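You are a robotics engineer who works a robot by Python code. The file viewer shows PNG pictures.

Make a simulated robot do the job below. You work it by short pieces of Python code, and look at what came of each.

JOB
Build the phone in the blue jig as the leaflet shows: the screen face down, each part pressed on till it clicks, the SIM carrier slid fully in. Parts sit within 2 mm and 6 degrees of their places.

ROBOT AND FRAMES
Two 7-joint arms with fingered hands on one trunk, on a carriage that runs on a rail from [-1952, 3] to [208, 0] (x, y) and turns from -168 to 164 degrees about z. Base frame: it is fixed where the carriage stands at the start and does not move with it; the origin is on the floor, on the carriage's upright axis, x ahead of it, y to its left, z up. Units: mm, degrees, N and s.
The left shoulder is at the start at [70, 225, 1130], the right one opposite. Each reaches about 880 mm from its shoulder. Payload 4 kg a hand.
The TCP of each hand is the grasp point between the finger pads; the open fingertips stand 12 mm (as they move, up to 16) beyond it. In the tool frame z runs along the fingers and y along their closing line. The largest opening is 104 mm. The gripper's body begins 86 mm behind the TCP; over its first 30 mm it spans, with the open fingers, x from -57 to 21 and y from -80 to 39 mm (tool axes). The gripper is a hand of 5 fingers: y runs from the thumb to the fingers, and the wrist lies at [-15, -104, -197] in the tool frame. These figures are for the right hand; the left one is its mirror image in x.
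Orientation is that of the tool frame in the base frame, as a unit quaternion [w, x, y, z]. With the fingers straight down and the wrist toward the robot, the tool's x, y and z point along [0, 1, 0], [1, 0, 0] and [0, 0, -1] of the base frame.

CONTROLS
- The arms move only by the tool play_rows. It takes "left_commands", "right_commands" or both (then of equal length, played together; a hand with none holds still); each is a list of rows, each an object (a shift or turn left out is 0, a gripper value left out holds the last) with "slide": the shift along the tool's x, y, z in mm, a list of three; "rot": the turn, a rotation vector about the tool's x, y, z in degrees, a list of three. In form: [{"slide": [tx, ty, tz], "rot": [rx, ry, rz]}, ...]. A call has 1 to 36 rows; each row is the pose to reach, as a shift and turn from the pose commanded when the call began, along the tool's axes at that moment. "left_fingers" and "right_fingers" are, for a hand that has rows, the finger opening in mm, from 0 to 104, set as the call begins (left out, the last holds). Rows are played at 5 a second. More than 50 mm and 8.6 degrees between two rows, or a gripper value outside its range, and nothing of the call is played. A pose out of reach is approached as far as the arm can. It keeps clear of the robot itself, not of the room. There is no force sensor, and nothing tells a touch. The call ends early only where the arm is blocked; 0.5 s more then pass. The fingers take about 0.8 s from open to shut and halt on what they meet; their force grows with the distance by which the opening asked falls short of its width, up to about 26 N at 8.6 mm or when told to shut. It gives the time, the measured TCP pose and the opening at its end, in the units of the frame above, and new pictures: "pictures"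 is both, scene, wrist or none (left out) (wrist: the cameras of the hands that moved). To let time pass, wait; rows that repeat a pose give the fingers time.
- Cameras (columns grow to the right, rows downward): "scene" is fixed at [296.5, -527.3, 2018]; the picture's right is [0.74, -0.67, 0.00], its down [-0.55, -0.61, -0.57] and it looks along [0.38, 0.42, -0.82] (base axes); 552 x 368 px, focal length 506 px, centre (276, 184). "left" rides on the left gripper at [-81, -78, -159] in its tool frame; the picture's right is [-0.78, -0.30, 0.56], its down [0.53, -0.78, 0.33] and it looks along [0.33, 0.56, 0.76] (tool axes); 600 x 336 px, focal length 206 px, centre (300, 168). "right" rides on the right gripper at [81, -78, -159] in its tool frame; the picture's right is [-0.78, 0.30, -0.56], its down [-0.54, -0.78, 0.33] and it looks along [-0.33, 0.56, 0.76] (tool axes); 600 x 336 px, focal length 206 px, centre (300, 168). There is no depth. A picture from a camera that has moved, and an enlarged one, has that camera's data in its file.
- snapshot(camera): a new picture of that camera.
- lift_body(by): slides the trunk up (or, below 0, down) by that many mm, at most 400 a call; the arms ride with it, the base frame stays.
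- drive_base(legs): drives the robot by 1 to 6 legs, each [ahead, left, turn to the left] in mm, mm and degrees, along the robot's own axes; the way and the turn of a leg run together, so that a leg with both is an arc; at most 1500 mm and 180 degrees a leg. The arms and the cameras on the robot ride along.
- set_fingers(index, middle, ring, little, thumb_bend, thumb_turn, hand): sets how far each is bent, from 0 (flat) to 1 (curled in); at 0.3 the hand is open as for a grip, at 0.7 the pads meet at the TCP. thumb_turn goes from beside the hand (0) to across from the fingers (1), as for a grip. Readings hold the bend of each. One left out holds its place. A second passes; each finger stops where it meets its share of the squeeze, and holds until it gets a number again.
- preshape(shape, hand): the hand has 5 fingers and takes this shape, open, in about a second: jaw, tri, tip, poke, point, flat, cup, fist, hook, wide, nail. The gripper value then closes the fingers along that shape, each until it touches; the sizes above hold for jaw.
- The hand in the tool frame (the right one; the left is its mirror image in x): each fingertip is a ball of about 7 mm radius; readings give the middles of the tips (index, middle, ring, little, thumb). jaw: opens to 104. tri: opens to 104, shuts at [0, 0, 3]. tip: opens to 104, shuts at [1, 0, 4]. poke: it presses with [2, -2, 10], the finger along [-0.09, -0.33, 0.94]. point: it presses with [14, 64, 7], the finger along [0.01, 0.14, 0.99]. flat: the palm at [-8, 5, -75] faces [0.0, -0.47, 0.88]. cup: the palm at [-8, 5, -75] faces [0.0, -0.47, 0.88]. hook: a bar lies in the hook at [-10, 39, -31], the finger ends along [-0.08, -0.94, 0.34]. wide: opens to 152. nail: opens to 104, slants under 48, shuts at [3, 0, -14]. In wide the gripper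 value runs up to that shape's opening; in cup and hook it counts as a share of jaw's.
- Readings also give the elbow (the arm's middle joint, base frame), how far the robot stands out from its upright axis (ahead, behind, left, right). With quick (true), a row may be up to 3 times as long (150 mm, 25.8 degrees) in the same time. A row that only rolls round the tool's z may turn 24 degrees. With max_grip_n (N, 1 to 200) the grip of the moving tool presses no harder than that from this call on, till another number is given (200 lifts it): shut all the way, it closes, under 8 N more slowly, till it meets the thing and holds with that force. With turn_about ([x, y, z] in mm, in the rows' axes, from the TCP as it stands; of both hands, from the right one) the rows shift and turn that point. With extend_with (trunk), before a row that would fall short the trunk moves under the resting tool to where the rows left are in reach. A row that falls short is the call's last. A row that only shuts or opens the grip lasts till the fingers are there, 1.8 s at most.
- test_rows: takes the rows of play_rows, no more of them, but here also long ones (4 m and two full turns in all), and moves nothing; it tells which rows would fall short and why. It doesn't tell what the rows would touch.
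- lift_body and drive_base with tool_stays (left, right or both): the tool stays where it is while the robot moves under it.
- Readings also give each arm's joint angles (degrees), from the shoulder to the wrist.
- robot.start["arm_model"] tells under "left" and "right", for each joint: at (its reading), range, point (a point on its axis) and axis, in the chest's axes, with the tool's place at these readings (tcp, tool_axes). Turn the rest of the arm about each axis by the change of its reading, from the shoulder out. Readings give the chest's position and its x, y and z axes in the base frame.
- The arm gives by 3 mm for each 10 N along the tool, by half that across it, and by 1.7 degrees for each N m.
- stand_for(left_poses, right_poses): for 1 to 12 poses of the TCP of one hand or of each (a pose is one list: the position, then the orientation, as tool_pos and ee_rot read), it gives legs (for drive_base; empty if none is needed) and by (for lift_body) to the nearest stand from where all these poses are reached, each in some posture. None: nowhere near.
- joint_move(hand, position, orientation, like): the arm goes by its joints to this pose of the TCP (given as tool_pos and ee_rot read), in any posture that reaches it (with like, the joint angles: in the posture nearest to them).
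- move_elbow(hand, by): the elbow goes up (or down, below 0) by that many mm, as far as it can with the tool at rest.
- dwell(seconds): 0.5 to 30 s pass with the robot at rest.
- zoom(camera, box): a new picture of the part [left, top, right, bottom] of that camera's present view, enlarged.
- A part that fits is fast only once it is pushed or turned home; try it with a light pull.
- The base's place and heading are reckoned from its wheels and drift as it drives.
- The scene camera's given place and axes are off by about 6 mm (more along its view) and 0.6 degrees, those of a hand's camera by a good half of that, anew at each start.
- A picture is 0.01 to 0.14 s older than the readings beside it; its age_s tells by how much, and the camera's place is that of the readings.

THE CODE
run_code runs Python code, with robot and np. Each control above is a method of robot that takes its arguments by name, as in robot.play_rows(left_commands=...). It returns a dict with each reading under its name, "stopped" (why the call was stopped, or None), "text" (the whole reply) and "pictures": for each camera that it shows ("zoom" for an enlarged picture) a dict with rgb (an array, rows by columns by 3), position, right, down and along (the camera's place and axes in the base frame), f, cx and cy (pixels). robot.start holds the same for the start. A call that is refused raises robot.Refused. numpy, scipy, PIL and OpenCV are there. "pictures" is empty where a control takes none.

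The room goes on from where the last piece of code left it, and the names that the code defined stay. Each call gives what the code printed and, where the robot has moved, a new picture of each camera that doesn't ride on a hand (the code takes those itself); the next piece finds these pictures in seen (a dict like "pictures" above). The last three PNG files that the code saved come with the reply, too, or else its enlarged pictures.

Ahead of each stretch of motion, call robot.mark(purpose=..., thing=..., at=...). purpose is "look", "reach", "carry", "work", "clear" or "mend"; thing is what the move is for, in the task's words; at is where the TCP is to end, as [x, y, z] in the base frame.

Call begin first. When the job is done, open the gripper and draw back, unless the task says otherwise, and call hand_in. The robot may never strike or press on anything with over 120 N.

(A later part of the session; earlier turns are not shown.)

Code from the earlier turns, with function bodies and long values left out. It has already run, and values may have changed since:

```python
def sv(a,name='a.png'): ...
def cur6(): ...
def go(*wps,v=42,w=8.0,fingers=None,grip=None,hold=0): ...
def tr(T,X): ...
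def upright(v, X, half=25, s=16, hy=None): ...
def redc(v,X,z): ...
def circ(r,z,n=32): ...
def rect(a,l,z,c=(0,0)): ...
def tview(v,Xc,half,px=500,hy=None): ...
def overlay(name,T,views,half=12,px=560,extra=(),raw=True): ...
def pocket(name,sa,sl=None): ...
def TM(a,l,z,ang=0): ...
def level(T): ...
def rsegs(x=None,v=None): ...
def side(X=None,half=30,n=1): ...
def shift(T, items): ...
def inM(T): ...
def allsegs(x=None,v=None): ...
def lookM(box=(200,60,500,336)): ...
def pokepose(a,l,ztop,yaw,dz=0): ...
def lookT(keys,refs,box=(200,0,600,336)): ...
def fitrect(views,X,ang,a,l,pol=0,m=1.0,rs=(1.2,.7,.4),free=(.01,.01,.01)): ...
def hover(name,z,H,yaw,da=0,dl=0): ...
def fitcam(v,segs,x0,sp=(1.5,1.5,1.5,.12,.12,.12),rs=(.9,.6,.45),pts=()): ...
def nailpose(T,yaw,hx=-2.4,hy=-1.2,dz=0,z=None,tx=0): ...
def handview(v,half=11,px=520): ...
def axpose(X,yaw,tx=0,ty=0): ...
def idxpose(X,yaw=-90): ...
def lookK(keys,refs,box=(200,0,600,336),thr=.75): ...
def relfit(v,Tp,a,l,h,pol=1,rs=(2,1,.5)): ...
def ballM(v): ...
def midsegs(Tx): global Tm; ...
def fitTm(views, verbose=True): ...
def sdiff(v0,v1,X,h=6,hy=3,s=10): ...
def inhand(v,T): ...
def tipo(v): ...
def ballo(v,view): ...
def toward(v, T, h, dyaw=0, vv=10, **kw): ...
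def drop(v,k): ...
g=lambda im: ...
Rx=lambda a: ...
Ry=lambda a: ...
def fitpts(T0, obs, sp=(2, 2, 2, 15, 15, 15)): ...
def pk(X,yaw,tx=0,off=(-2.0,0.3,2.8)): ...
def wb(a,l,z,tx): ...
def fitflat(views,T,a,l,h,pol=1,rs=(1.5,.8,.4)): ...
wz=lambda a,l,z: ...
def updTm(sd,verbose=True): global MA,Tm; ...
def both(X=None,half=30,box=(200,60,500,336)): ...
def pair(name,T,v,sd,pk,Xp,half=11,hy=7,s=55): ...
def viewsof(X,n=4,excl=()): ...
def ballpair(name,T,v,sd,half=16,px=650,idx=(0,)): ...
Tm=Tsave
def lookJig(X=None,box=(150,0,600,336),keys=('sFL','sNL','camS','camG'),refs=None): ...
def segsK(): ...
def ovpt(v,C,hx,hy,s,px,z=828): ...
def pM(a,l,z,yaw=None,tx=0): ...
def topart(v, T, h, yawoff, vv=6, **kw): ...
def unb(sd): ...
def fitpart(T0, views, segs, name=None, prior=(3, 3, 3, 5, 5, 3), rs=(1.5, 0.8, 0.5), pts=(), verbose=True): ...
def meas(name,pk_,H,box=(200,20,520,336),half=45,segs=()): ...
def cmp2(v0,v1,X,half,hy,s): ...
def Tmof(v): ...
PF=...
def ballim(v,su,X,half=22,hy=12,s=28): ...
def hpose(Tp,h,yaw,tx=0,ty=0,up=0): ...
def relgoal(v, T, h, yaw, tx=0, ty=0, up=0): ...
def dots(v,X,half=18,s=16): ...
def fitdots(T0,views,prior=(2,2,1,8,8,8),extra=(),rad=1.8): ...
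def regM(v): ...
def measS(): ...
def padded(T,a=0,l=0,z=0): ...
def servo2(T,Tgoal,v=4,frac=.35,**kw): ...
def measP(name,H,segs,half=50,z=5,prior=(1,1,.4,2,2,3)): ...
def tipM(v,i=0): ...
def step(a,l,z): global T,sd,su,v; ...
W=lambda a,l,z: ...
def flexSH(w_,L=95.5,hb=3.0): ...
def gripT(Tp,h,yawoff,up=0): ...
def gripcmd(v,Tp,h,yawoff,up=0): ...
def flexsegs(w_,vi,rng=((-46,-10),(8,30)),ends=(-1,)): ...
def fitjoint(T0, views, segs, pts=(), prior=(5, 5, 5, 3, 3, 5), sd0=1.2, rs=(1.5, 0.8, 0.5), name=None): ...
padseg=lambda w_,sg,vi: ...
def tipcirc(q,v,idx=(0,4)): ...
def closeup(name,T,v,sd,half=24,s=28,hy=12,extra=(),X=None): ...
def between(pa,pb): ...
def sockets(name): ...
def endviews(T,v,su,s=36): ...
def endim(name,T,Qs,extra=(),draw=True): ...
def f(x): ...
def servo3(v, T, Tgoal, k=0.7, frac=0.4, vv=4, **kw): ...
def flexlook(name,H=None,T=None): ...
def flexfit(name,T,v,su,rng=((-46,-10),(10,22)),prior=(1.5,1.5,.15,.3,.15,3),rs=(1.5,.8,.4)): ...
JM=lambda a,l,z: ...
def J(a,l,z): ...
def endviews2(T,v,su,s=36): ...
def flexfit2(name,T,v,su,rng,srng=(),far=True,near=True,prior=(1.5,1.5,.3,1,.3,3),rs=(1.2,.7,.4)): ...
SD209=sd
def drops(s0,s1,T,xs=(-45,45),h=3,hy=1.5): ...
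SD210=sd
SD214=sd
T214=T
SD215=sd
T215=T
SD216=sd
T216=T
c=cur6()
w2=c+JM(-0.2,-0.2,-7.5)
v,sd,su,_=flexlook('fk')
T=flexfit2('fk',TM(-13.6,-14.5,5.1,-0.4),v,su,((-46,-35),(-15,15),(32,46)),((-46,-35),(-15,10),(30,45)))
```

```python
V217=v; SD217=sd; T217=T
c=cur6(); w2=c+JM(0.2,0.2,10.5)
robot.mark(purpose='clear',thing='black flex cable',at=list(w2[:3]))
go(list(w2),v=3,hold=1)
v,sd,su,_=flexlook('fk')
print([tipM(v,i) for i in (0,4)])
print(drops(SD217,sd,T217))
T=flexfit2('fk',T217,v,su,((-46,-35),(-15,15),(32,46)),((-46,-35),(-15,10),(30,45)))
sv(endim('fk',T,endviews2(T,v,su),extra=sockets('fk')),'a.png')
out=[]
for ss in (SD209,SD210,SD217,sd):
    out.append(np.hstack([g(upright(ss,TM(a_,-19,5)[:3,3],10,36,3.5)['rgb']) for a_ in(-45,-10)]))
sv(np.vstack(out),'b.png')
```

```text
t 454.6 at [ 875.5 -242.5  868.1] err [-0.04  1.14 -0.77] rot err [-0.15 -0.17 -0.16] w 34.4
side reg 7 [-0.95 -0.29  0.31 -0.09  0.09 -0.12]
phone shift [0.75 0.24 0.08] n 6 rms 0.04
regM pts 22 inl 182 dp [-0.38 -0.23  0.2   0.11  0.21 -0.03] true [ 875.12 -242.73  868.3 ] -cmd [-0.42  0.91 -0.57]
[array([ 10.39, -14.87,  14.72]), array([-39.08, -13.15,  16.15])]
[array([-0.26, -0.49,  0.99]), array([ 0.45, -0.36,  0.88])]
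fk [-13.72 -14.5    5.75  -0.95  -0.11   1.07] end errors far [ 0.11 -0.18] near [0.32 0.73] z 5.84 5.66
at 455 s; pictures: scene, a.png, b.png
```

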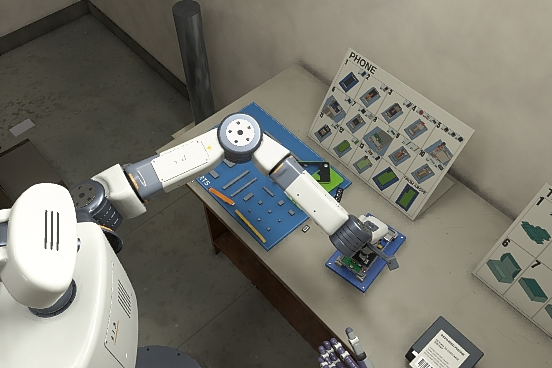

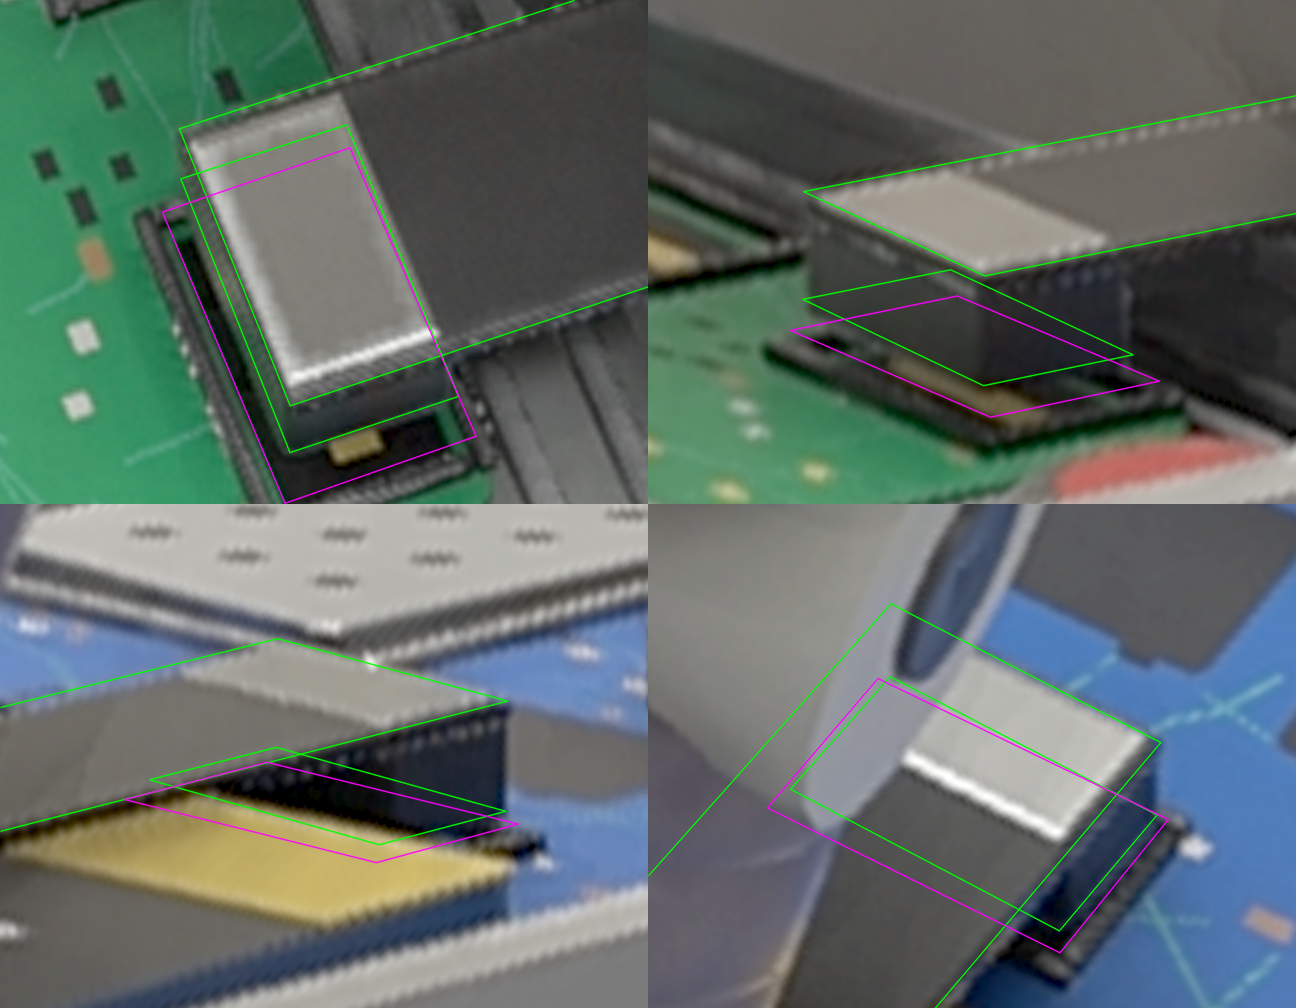

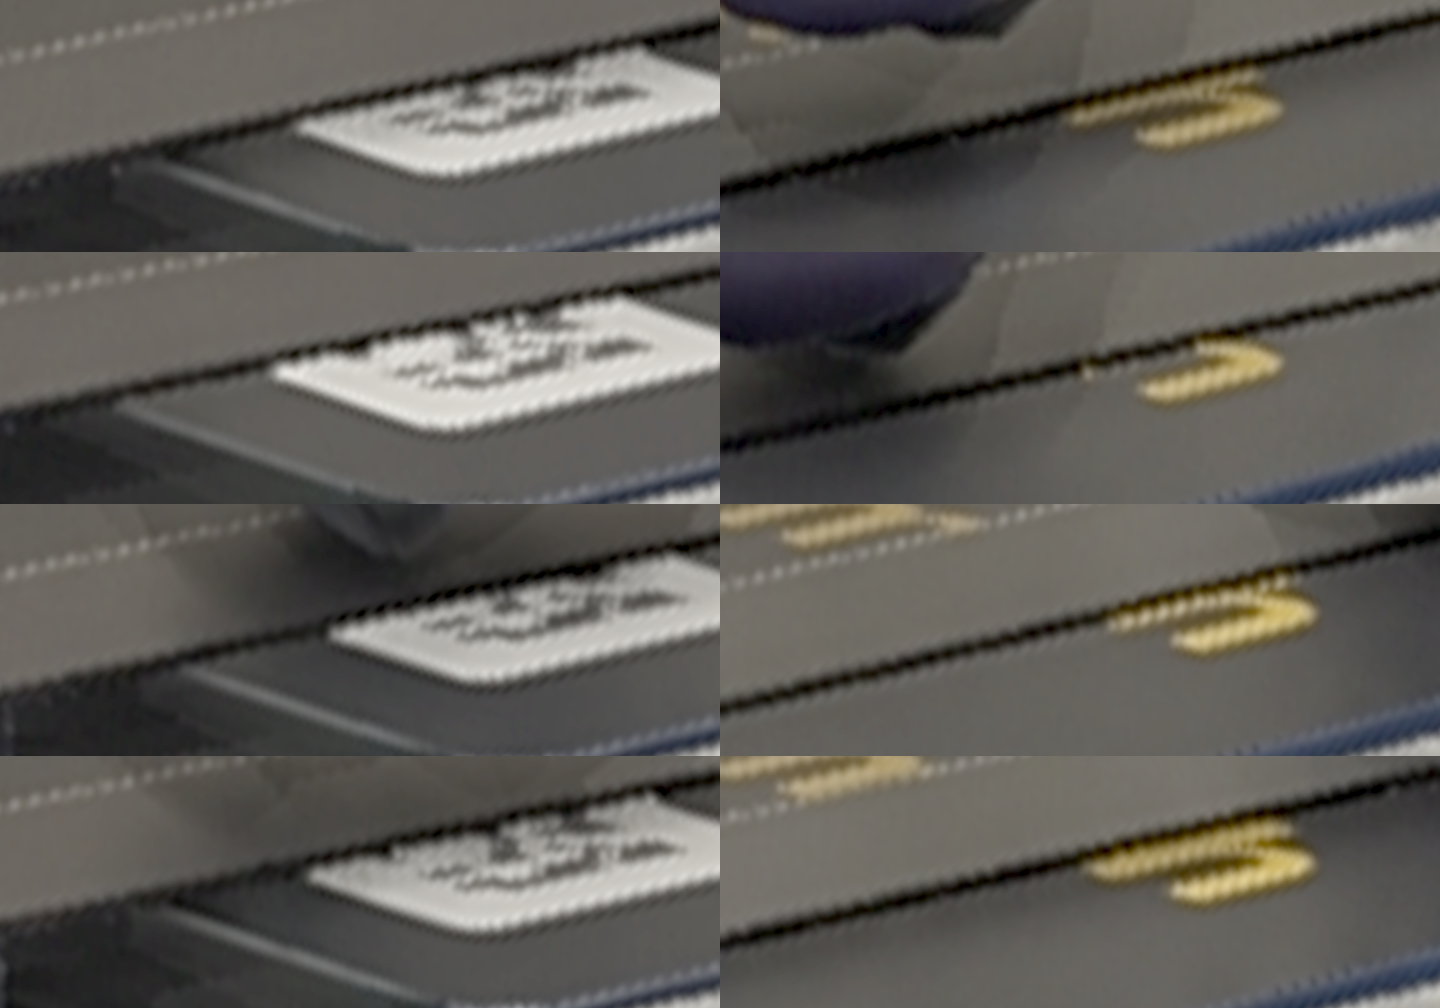

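```python
V218=v; SD218=sd; T218=T
c=cur6(); w2=c+JM(0.3,-0.3,2.0); w2[3]=7.2
robot.mark(purpose='mend',thing='black flex cable',at=list(w2[:3]))
go(list(w2),v=2,fingers=0,grip=26,hold=4)
v,sd,su,_=flexlook('fk')
print(v['tips'][[0,4]],[tipM(v,i) for i in (0,4)])
print(drops(SD218,sd,T218))
sv(closeup('fk',T218,v,su,half=26,s=26,hy=12),'b.png')
```

```text
t 456.3 at [ 875.1 -244.3  870.1] err [-0.79 -0.41 -0.77] rot err [0.   0.   0.18] w 0.0
side reg 7 [-0.85 -0.26  0.15 -0.09  0.11 -0.11]
phone shift [0.75 0.23 0.09] n 8 rms 0.04
regM pts 18 inl 158 dp [ 1.13  0.6   0.61 -0.01  0.04 -0.02] true [ 876.23 -243.7   870.71] -cmd [ 0.34  0.19 -0.16]
[[-3.6  0.7  2.8]
 [ 3.6 -3.7  1.1]] [array([-12.43, -18.89,  18.49]), array([-16.68, -11.6 ,  20.19])]
[array([0.07, 0.01, 0.99]), array([-0.01,  0.03,  0.99])]
at 456 s; pictures: scene, b.png
```

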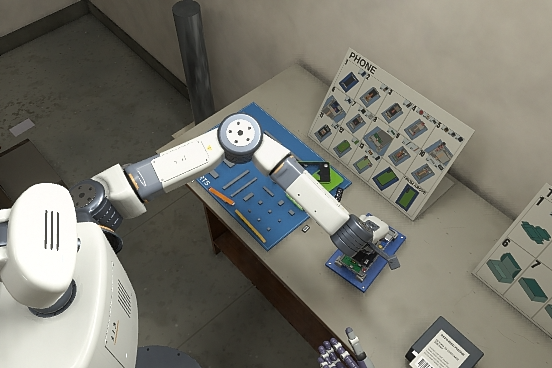

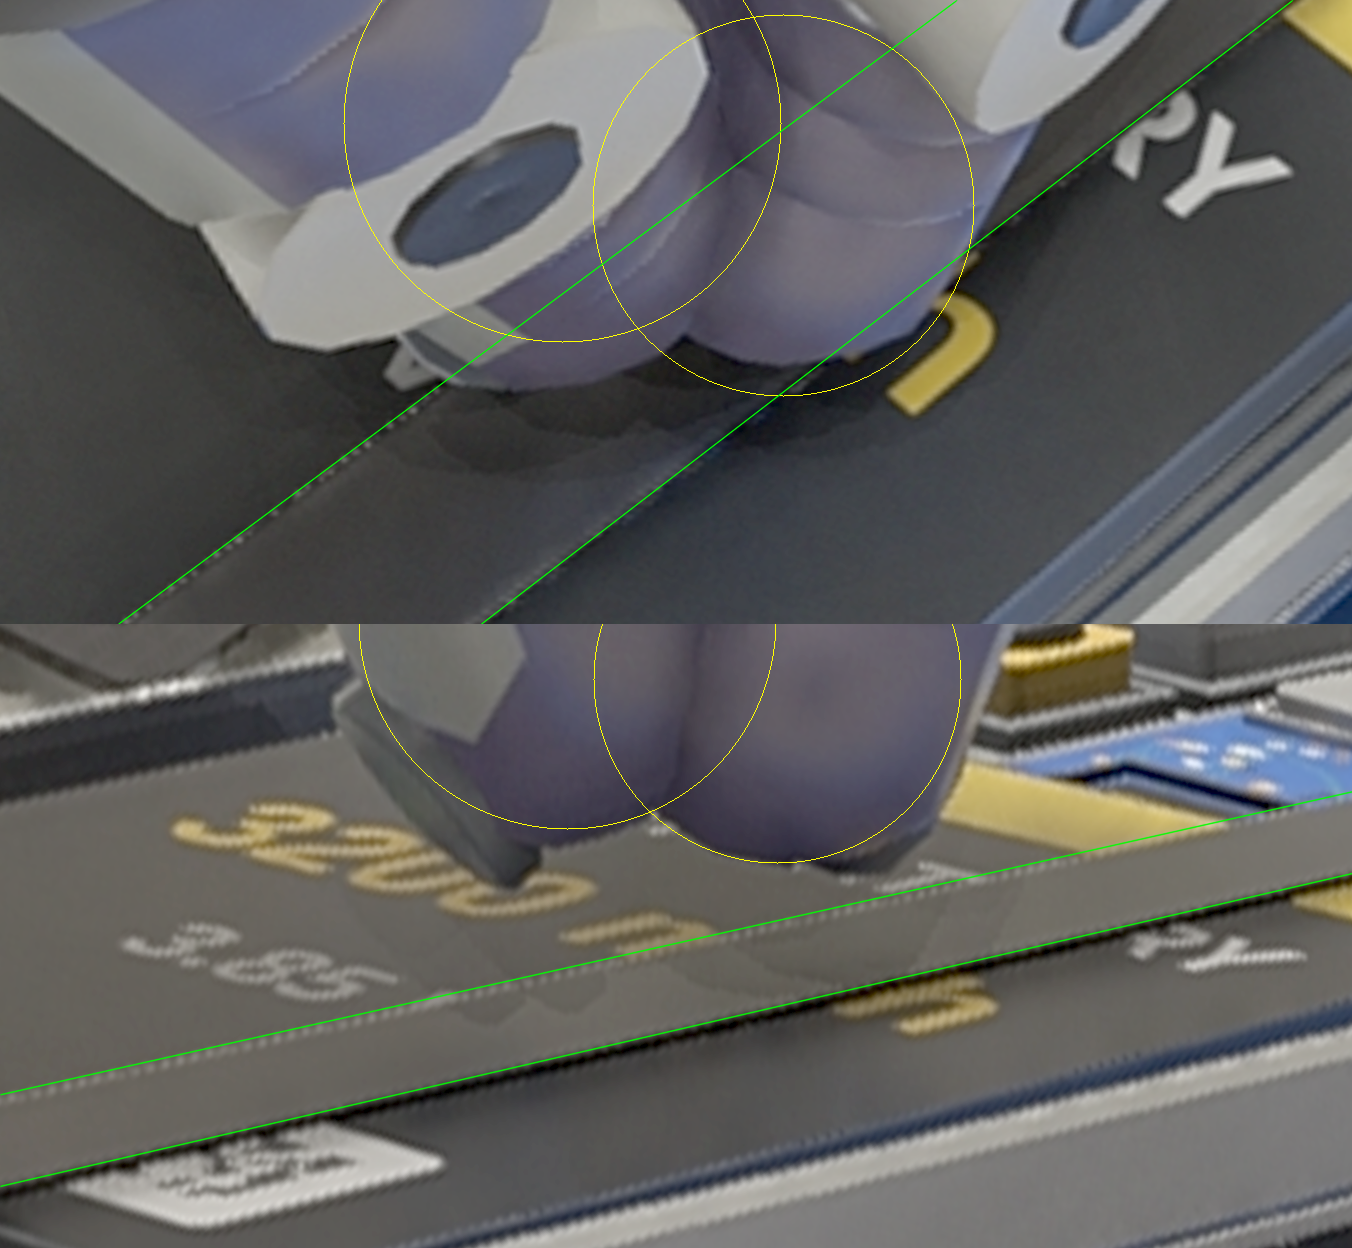

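```python
c=cur6(); w2=c+JM(0.3,0.4,-2.8)
go(list(w2),v=1.2,fingers=3.2,grip=26,hold=3)
v,sd,su,_=flexlook('fk')
print(v['tips'][[0,4]],[tipM(v,i) for i in (0,4)])
print(drops(SD218,sd,T218))
sv(closeup('fk',T218,v,su,half=26,s=26,hy=12),'b.png')
```

```text
t 458.3 at [ 875.8 -242.6  869.1] err [-0.32  0.86  1.03] rot err [0.   0.   0.18] w 3.0
side reg 7 [-0.73 -0.36  0.1  -0.09  0.11 -0.09]
phone shift [0.72 0.22 0.11] n 8 rms 0.04
regM pts 20 inl 178 dp [ 0.26  0.31 -1.38 -0.01  0.04 -0.01] true [ 876.06 -242.29  867.72] -cmd [-0.06  1.16 -0.34]
[[-1.5  8.5  4.1]
 [ 0.1 -9.3  3.2]] [array([ -4.51, -15.52,  14.22]), array([-22.28, -13.56,  15.1 ])]
[array([0.08, 0.02, 0.99]), array([-0.  ,  0.03,  0.98])]
at 458 s; pictures: scene, b.png
```

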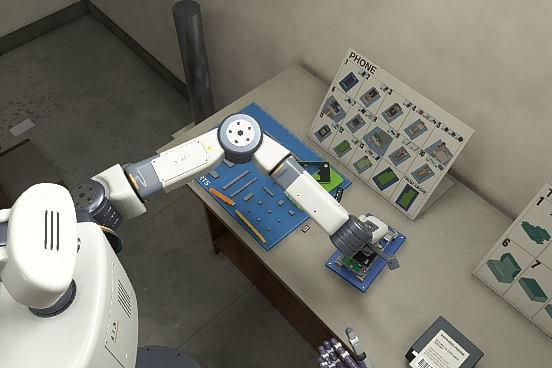

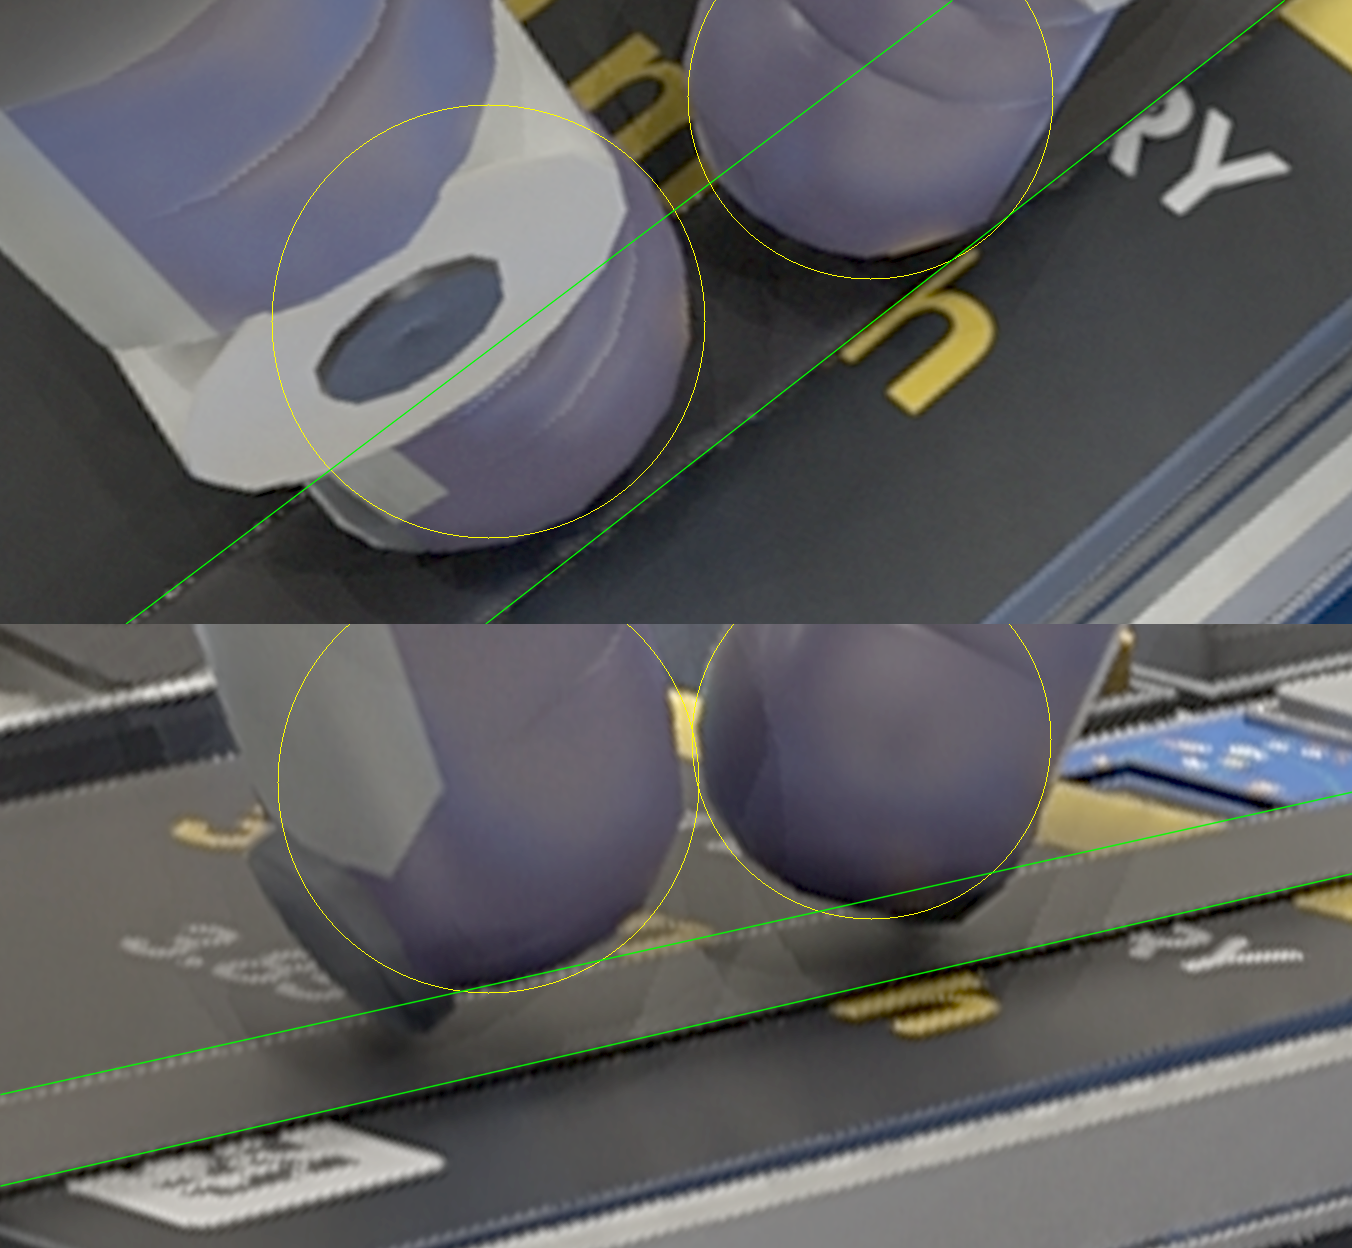

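```python
V219=v; SD219=sd
c=cur6(); w1=c+JM(0,0,-1.5); w2=c+JM(-0.15,-0.2,-1.7); w2[3]+=0.55
robot.mark(purpose='work',thing='black flex cable',at=list(w2[:3]))
go(list(w1),v=.8,hold=1); go(list(w2),v=1,hold=1)
v,sd,su,_=flexlook('fk')
print([tipM(v,i) for i in (0,4)])
print(drops(SD219,sd,T218))
RG=((-46,-28),(20,46)); SG=((-46,-22),(20,45))
T=flexfit2('fk',TM(-13.7,-14.5,5.4,-0.5),v,su,RG,SG)
sv(endim('fk',T,endviews2(T,v,su),extra=sockets('fk')),'a.png')
```

```text
t 459.6 at [ 875.9 -242.8  866.4] err [-0.22  0.66 -0.17] rot err [-0.16 -0.01  0.18] w 3.5
t 460.5 at [ 875.8 -242.9  866.4] err [-0.2   0.78  0.03] rot err [-0.15 -0.17  0.12] w 3.2
side reg 7 [-1.11 -0.23  0.3  -0.09  0.09 -0.11]
phone shift [0.82 0.18 0.14] n 8 rms 0.06
regM pts 16 inl 140 dp [ 0.4  -0.29  0.63  0.08  0.13  0.02] true [ 876.2  -243.19  867.03] -cmd [0.2  0.49 0.66]
[array([ -4.6 , -16.31,  13.54]), array([-21.88, -14.9 ,  14.09])]
[array([0.5 , 0.33, 0.97]), array([0.03, 0.22, 0.87])]
fk [-13.59 -14.62   5.47  -0.67   0.05   2.41] end errors far [ 0.23 -0.08] near [0.44 0.38] z 5.43 5.51
at 461 s; pictures: scene, a.png
```

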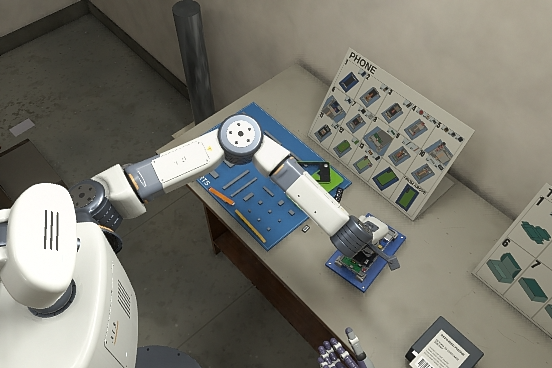

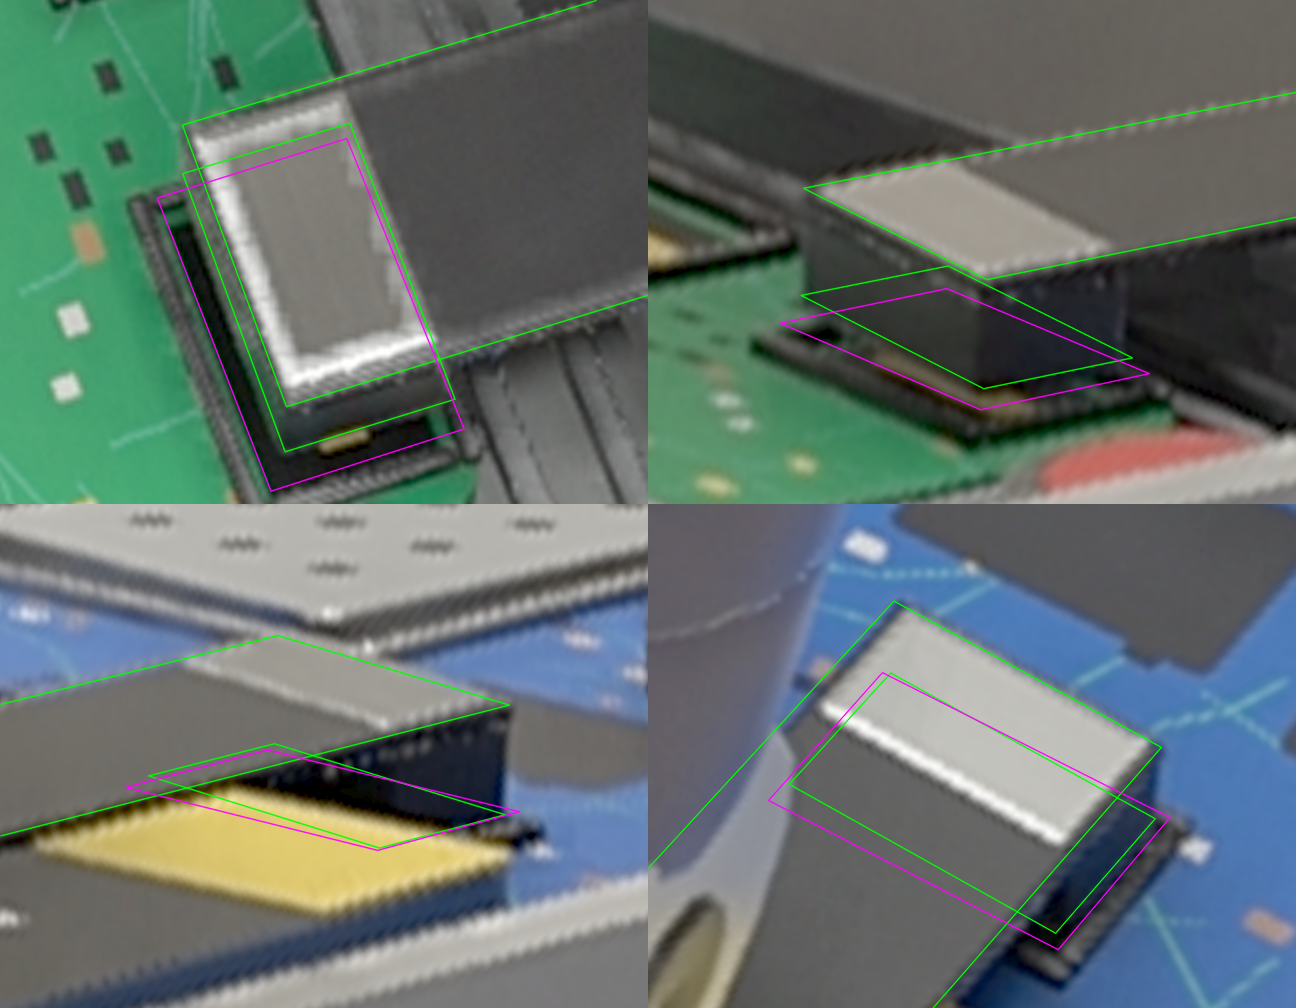

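```python
V220=v; SD220=sd; T220=T
c=cur6(); w1=c+JM(-0.5,0.1,-0.3); w2=c+JM(-0.6,0.5,-9)
go(list(w1),v=.5); go(list(w2),v=2,hold=1)
v,sd,su,_=flexlook('fk')
print([tipM(v,i) for i in (0,4)])
print(drops(SD220,sd,T220))
T=flexfit2('fk',TM(-13.7,-14.6,5.2,-0.6),v,su,RG,SG)
sv(endim('fk',T,endviews2(T,v,su),extra=sockets('fk')),'a.png')
sv(closeup('fk',T,v,su,half=26,s=26,hy=12),'b.png')
```

```text
t 461.2 at [ 875.4 -243.2  866.3] err [-0.09  0.45  0.23] rot err [-0.15 -0.17  0.28] w 3.3
t 462.6 at [ 876.  -243.1  867.2] err [0.69 0.18 9.83] rot err [-0.44 -0.68  0.2 ] w 2.9
side reg 7 [-2.36  0.39  1.15 -0.12  0.01 -0.12]
phone shift [0.61 0.24 0.08] n 8 rms 0.04
regM pts 19 inl 166 dp [-0.45 -0.27 -0.5   0.06  0.11 -0.01] true [ 875.55 -243.37  866.7 ] -cmd [ 0.24 -0.09  9.33]
[array([ -5.  , -16.49,  13.29]), array([-22.99, -14.6 ,  14.18])]
[array([-0.46,  0.27,  0.94]), array([-0.6 ,  0.33,  0.91])]
fk [-13.77 -14.68   5.09  -0.72   0.25   1.3 ] end errors far [ 0.06 -0.18] near [0.26 0.37] z 4.89 5.28
at 463 s; pictures: scene, a.png, b.png
```

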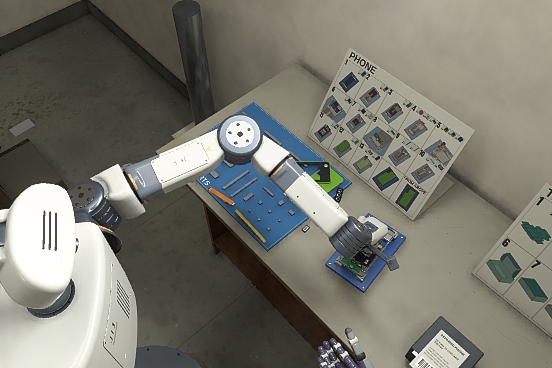

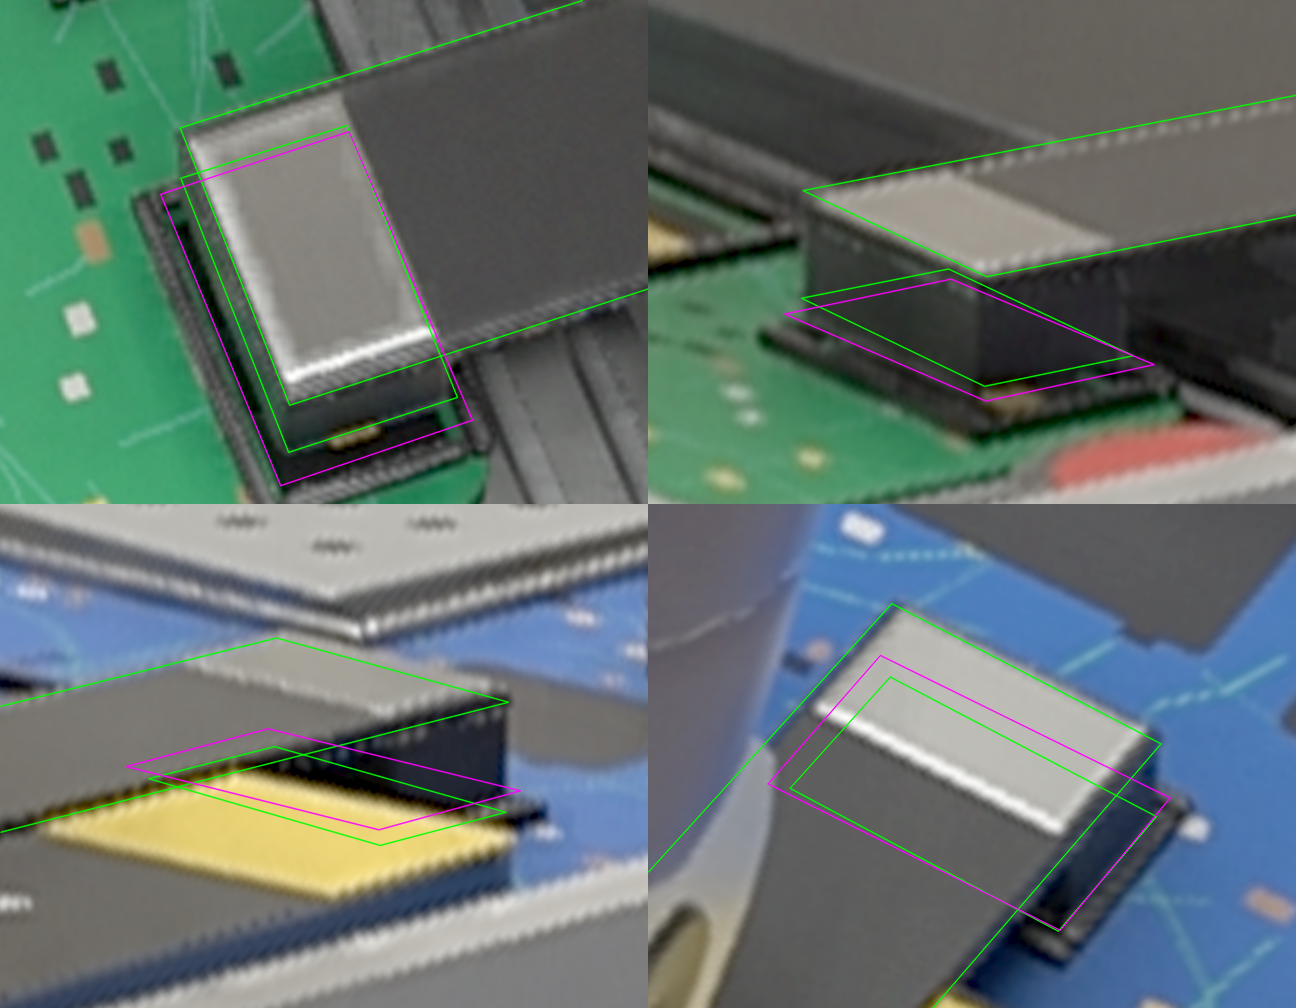

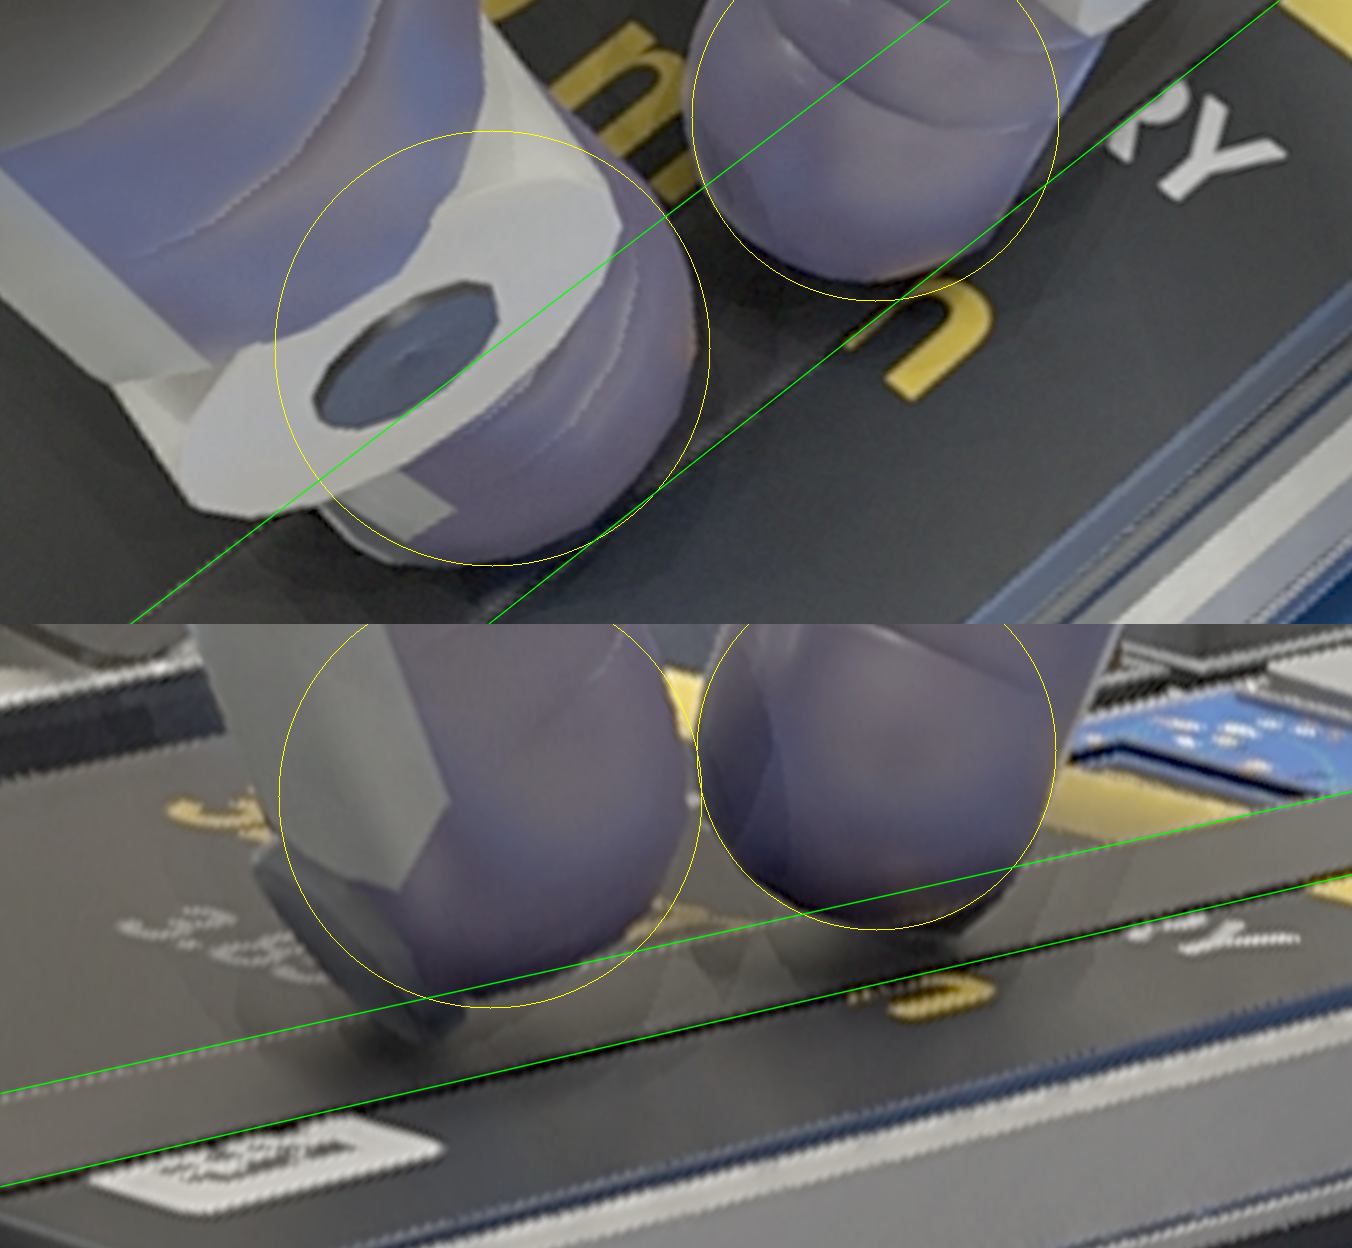

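```python
V221=v; SD221=sd; T221=T
c=cur6(); w2=c+JM(0,0.2,-7.5)
go(list(w2),v=2,hold=1)
v,sd,su,_=flexlook('fk')
print([tipM(v,i) for i in (0,4)])
print(drops(SD221,sd,T221),'batt',[sdiff(SD221,sd,TM(*p)[:3,3],4,1.5) for p in((-44,-24,4.8),(8,-27,4.8),(20,-25,4.8),(-20,15,4))],'frame',[sdiff(SD221,sd,tr(Tm,p),4.5,2.5) for p in PF[:4]])
T=flexfit2('fk',TM(-13.7,-14.6,5.1,-0.6),v,su,RG,SG)
sv(endim('fk',T,endviews2(T,v,su),extra=sockets('fk')),'a.png')
sv(closeup('fk',T,v,su,half=26,s=26,hy=12),'b.png')
```

```text
t 463.9 at [ 875.1 -243.   866.9] err [-0.17  0.09 17.03] rot err [-0.85 -0.63  0.12] w 2.9
side reg 7 [-4.36  1.09  2.48 -0.15 -0.12 -0.11]
phone shift [0.68 0.28 0.07] n 8 rms 0.08
regM pts 19 inl 149 dp [-0.22 -0.27 -0.24 -0.03 -0.02  0.03] true [ 874.88 -243.27  866.66] -cmd [-0.38 -0.18 16.79]
[array([ -4.7 , -15.18,  13.45]), array([-22.39, -14.08,  13.94])]
[array([-0.01,  0.11,  0.99]), array([-0.07,  0.1 ,  0.99])] batt [array([-0.02,  0.09,  1.  ]), array([-0.07,  0.08,  0.98]), array([0.02, 0.1 , 0.99]), array([ 0.03, -0.04,  0.97])] frame [array([-0.04, -0.02,  1.  ]), array([0.03, 0.05, 0.97]), array([-0.07,  0.01,  0.98]), array([-0.06,  0.01,  0.99])]
fk [-13.75 -14.61   4.93  -0.77   0.24   1.32] end errors far [ 0.07 -0.15] near [0.28 0.48] z 4.75 5.12
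at 464 s; pictures: scene, a.png, b.png
```

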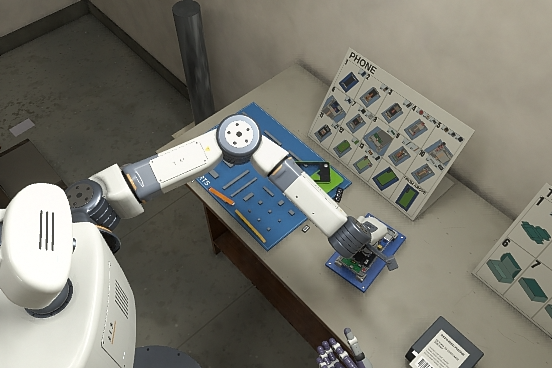

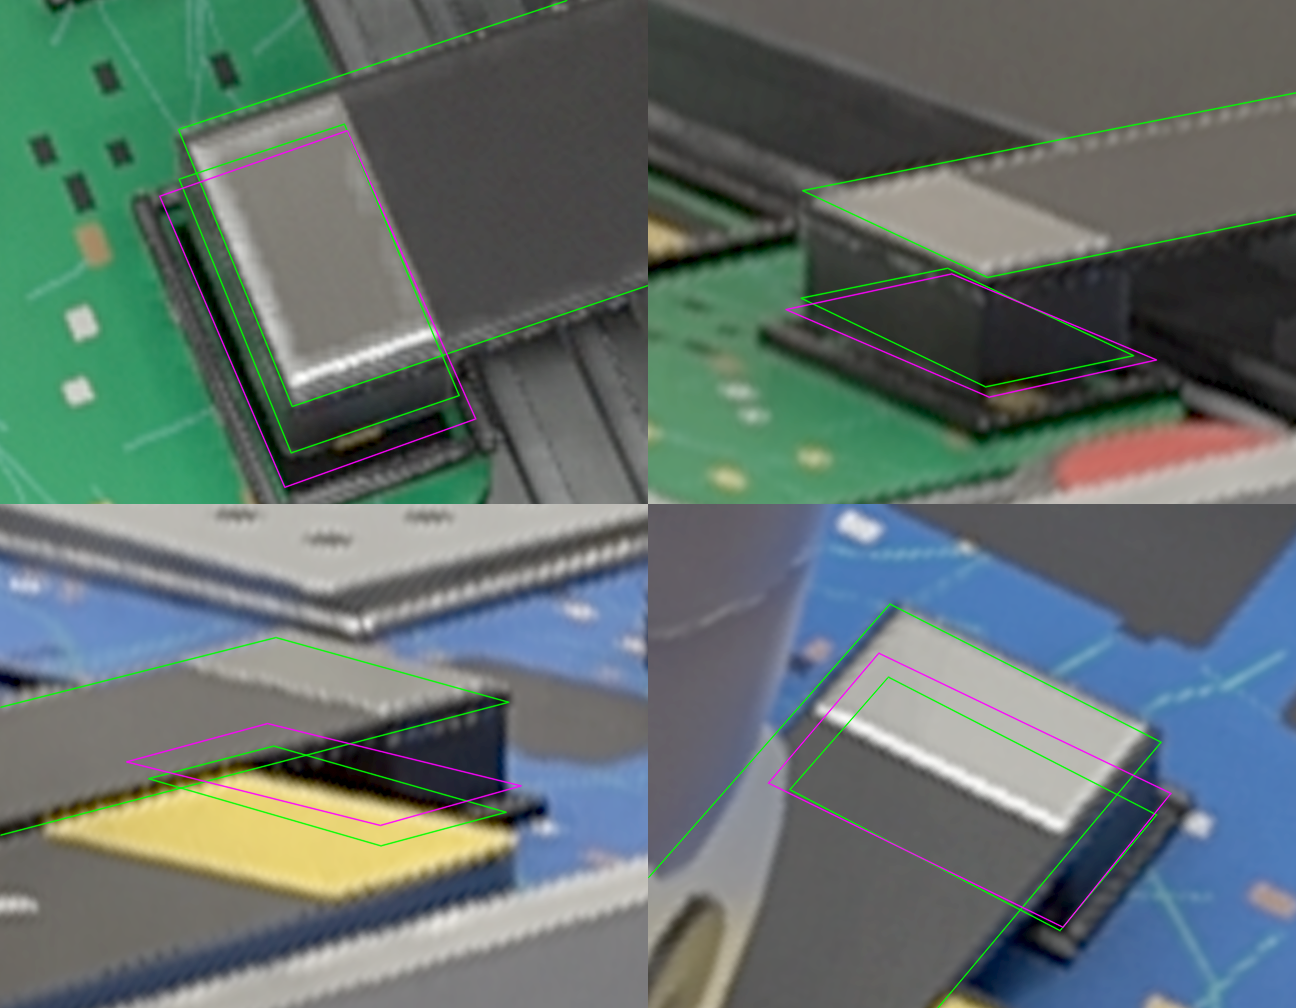

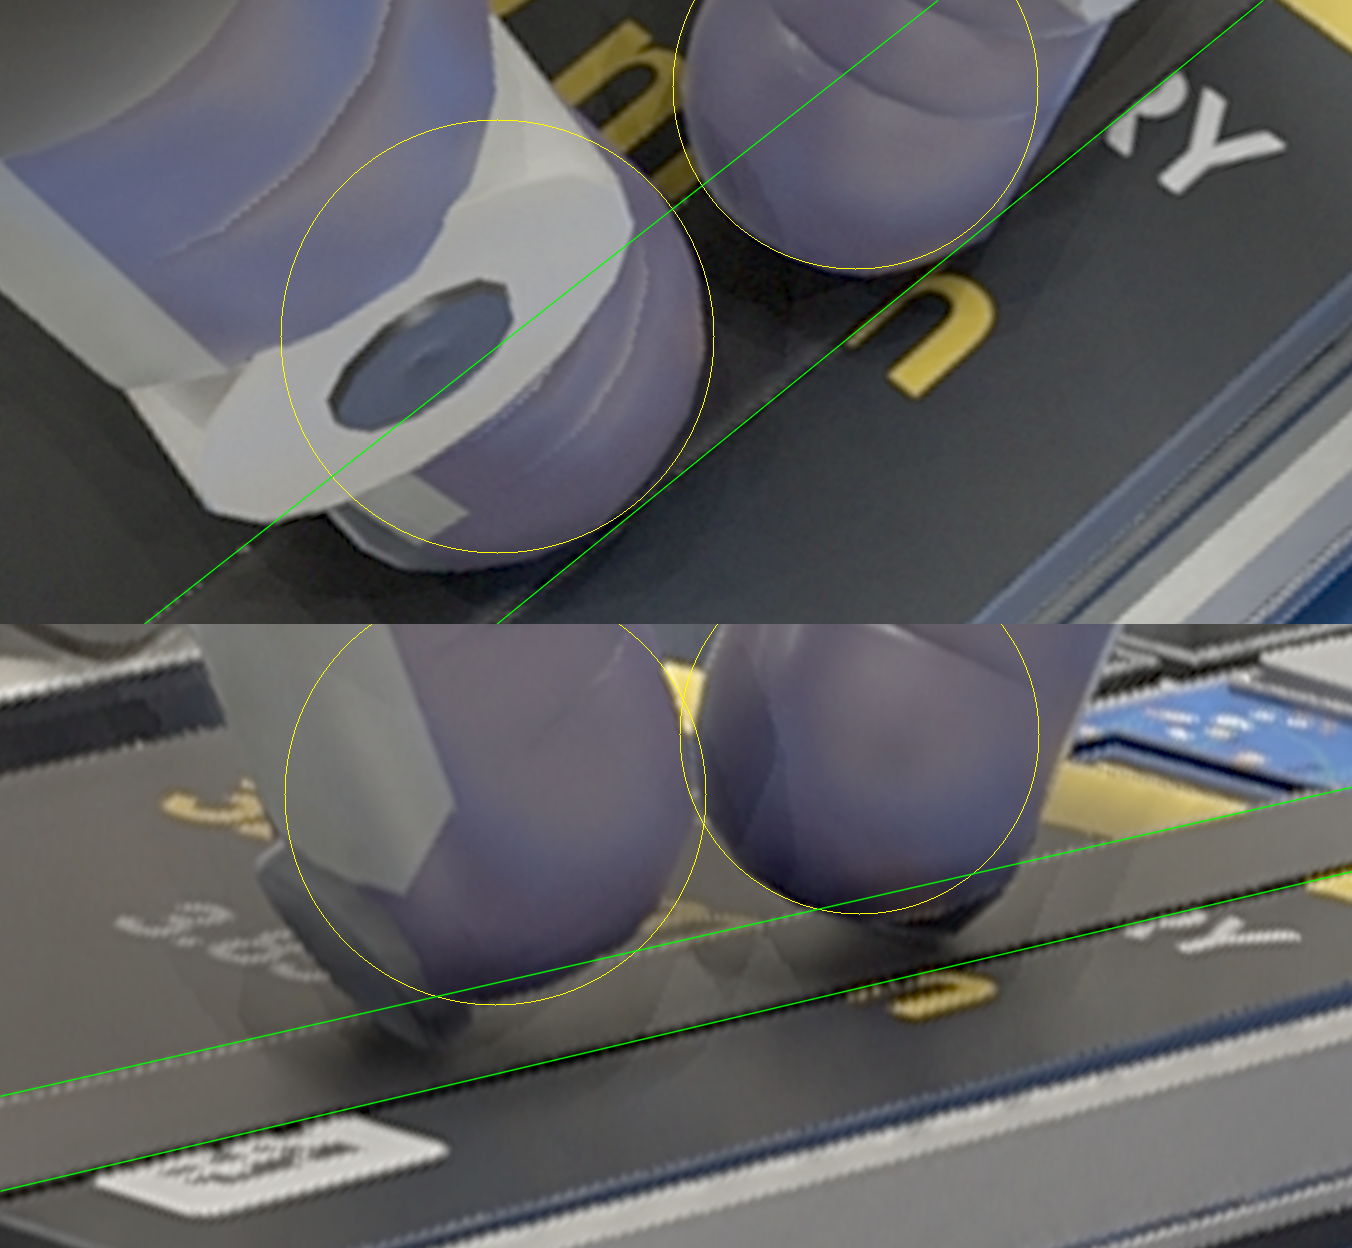

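```python
V222=v; SD222=sd; T222=T
c=cur6(); w2=c+JM(0.3,-0.5,19.5)
robot.mark(purpose='clear',thing='black flex cable',at=list(w2[:3]))
go(list(w2),v=4,hold=1)
v,sd,su,_=flexlook('fk')
print([tipM(v,i) for i in (0,4)])
print('vs pressed',drops(SD222,sd,T221),'vs loose',drops(SD219,sd,T221),'batt',[sdiff(SD222,sd,TM(*p)[:3,3],4,1.5) for p in((-44,-24,4.8),(8,-27,4.8),(20,-25,4.8),(-20,15,4))])
T=flexfit2('fk',TM(-13.7,-14.6,5.4,-0.6),v,su,RG,SG)
sv(endim('fk',T,endviews2(T,v,su),extra=sockets('fk')),'a.png')
out=[]
for ss in (SD219,SD221,SD222,sd):
    out.append(np.hstack([g(upright(ss,TM(a_,-19,5)[:3,3],10,36,3.5)['rgb']) for a_ in(-45,-10)]))
sv(np.vstack(out),'b.png')
```

```text
t 465.8 at [ 873.5 -243.7  869.3] err [-2.18 -0.18 -0.07] rot err [-0.16 -0.01  0.12] w 2.5
side reg 7 [-0.97 -0.23  0.47 -0.09  0.09 -0.13]
phone shift [0.58 0.19 0.15] n 8 rms 0.04
regM pts 21 inl 164 dp [ 1.46  0.78 -1.85  0.09  0.05  0.03] true [ 874.96 -242.92  867.45] -cmd [-0.72  0.61 -1.92]
[array([ -5.44, -15.26,  14.34]), array([-23.75, -16.14,  15.12])]
vs pressed [array([ 0.15, -0.22,  0.98]), array([-0.01, -0.32,  0.95])] vs loose [array([0.17, 0.47, 0.99]), array([-0.16,  0.31,  0.99])] batt [array([ 0.14, -0.23,  0.98]), array([-0.05, -0.28,  0.96]), array([-0.03, -0.27,  0.99]), array([-0.15, -0.7 ,  0.94])]
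fk [-14.24 -15.09   5.56  -0.4    0.17   1.77] end errors far [-0.41 -0.34] near [-0.21 -0.29] z 5.42 5.69
at 466 s; pictures: scene, a.png, b.png
```

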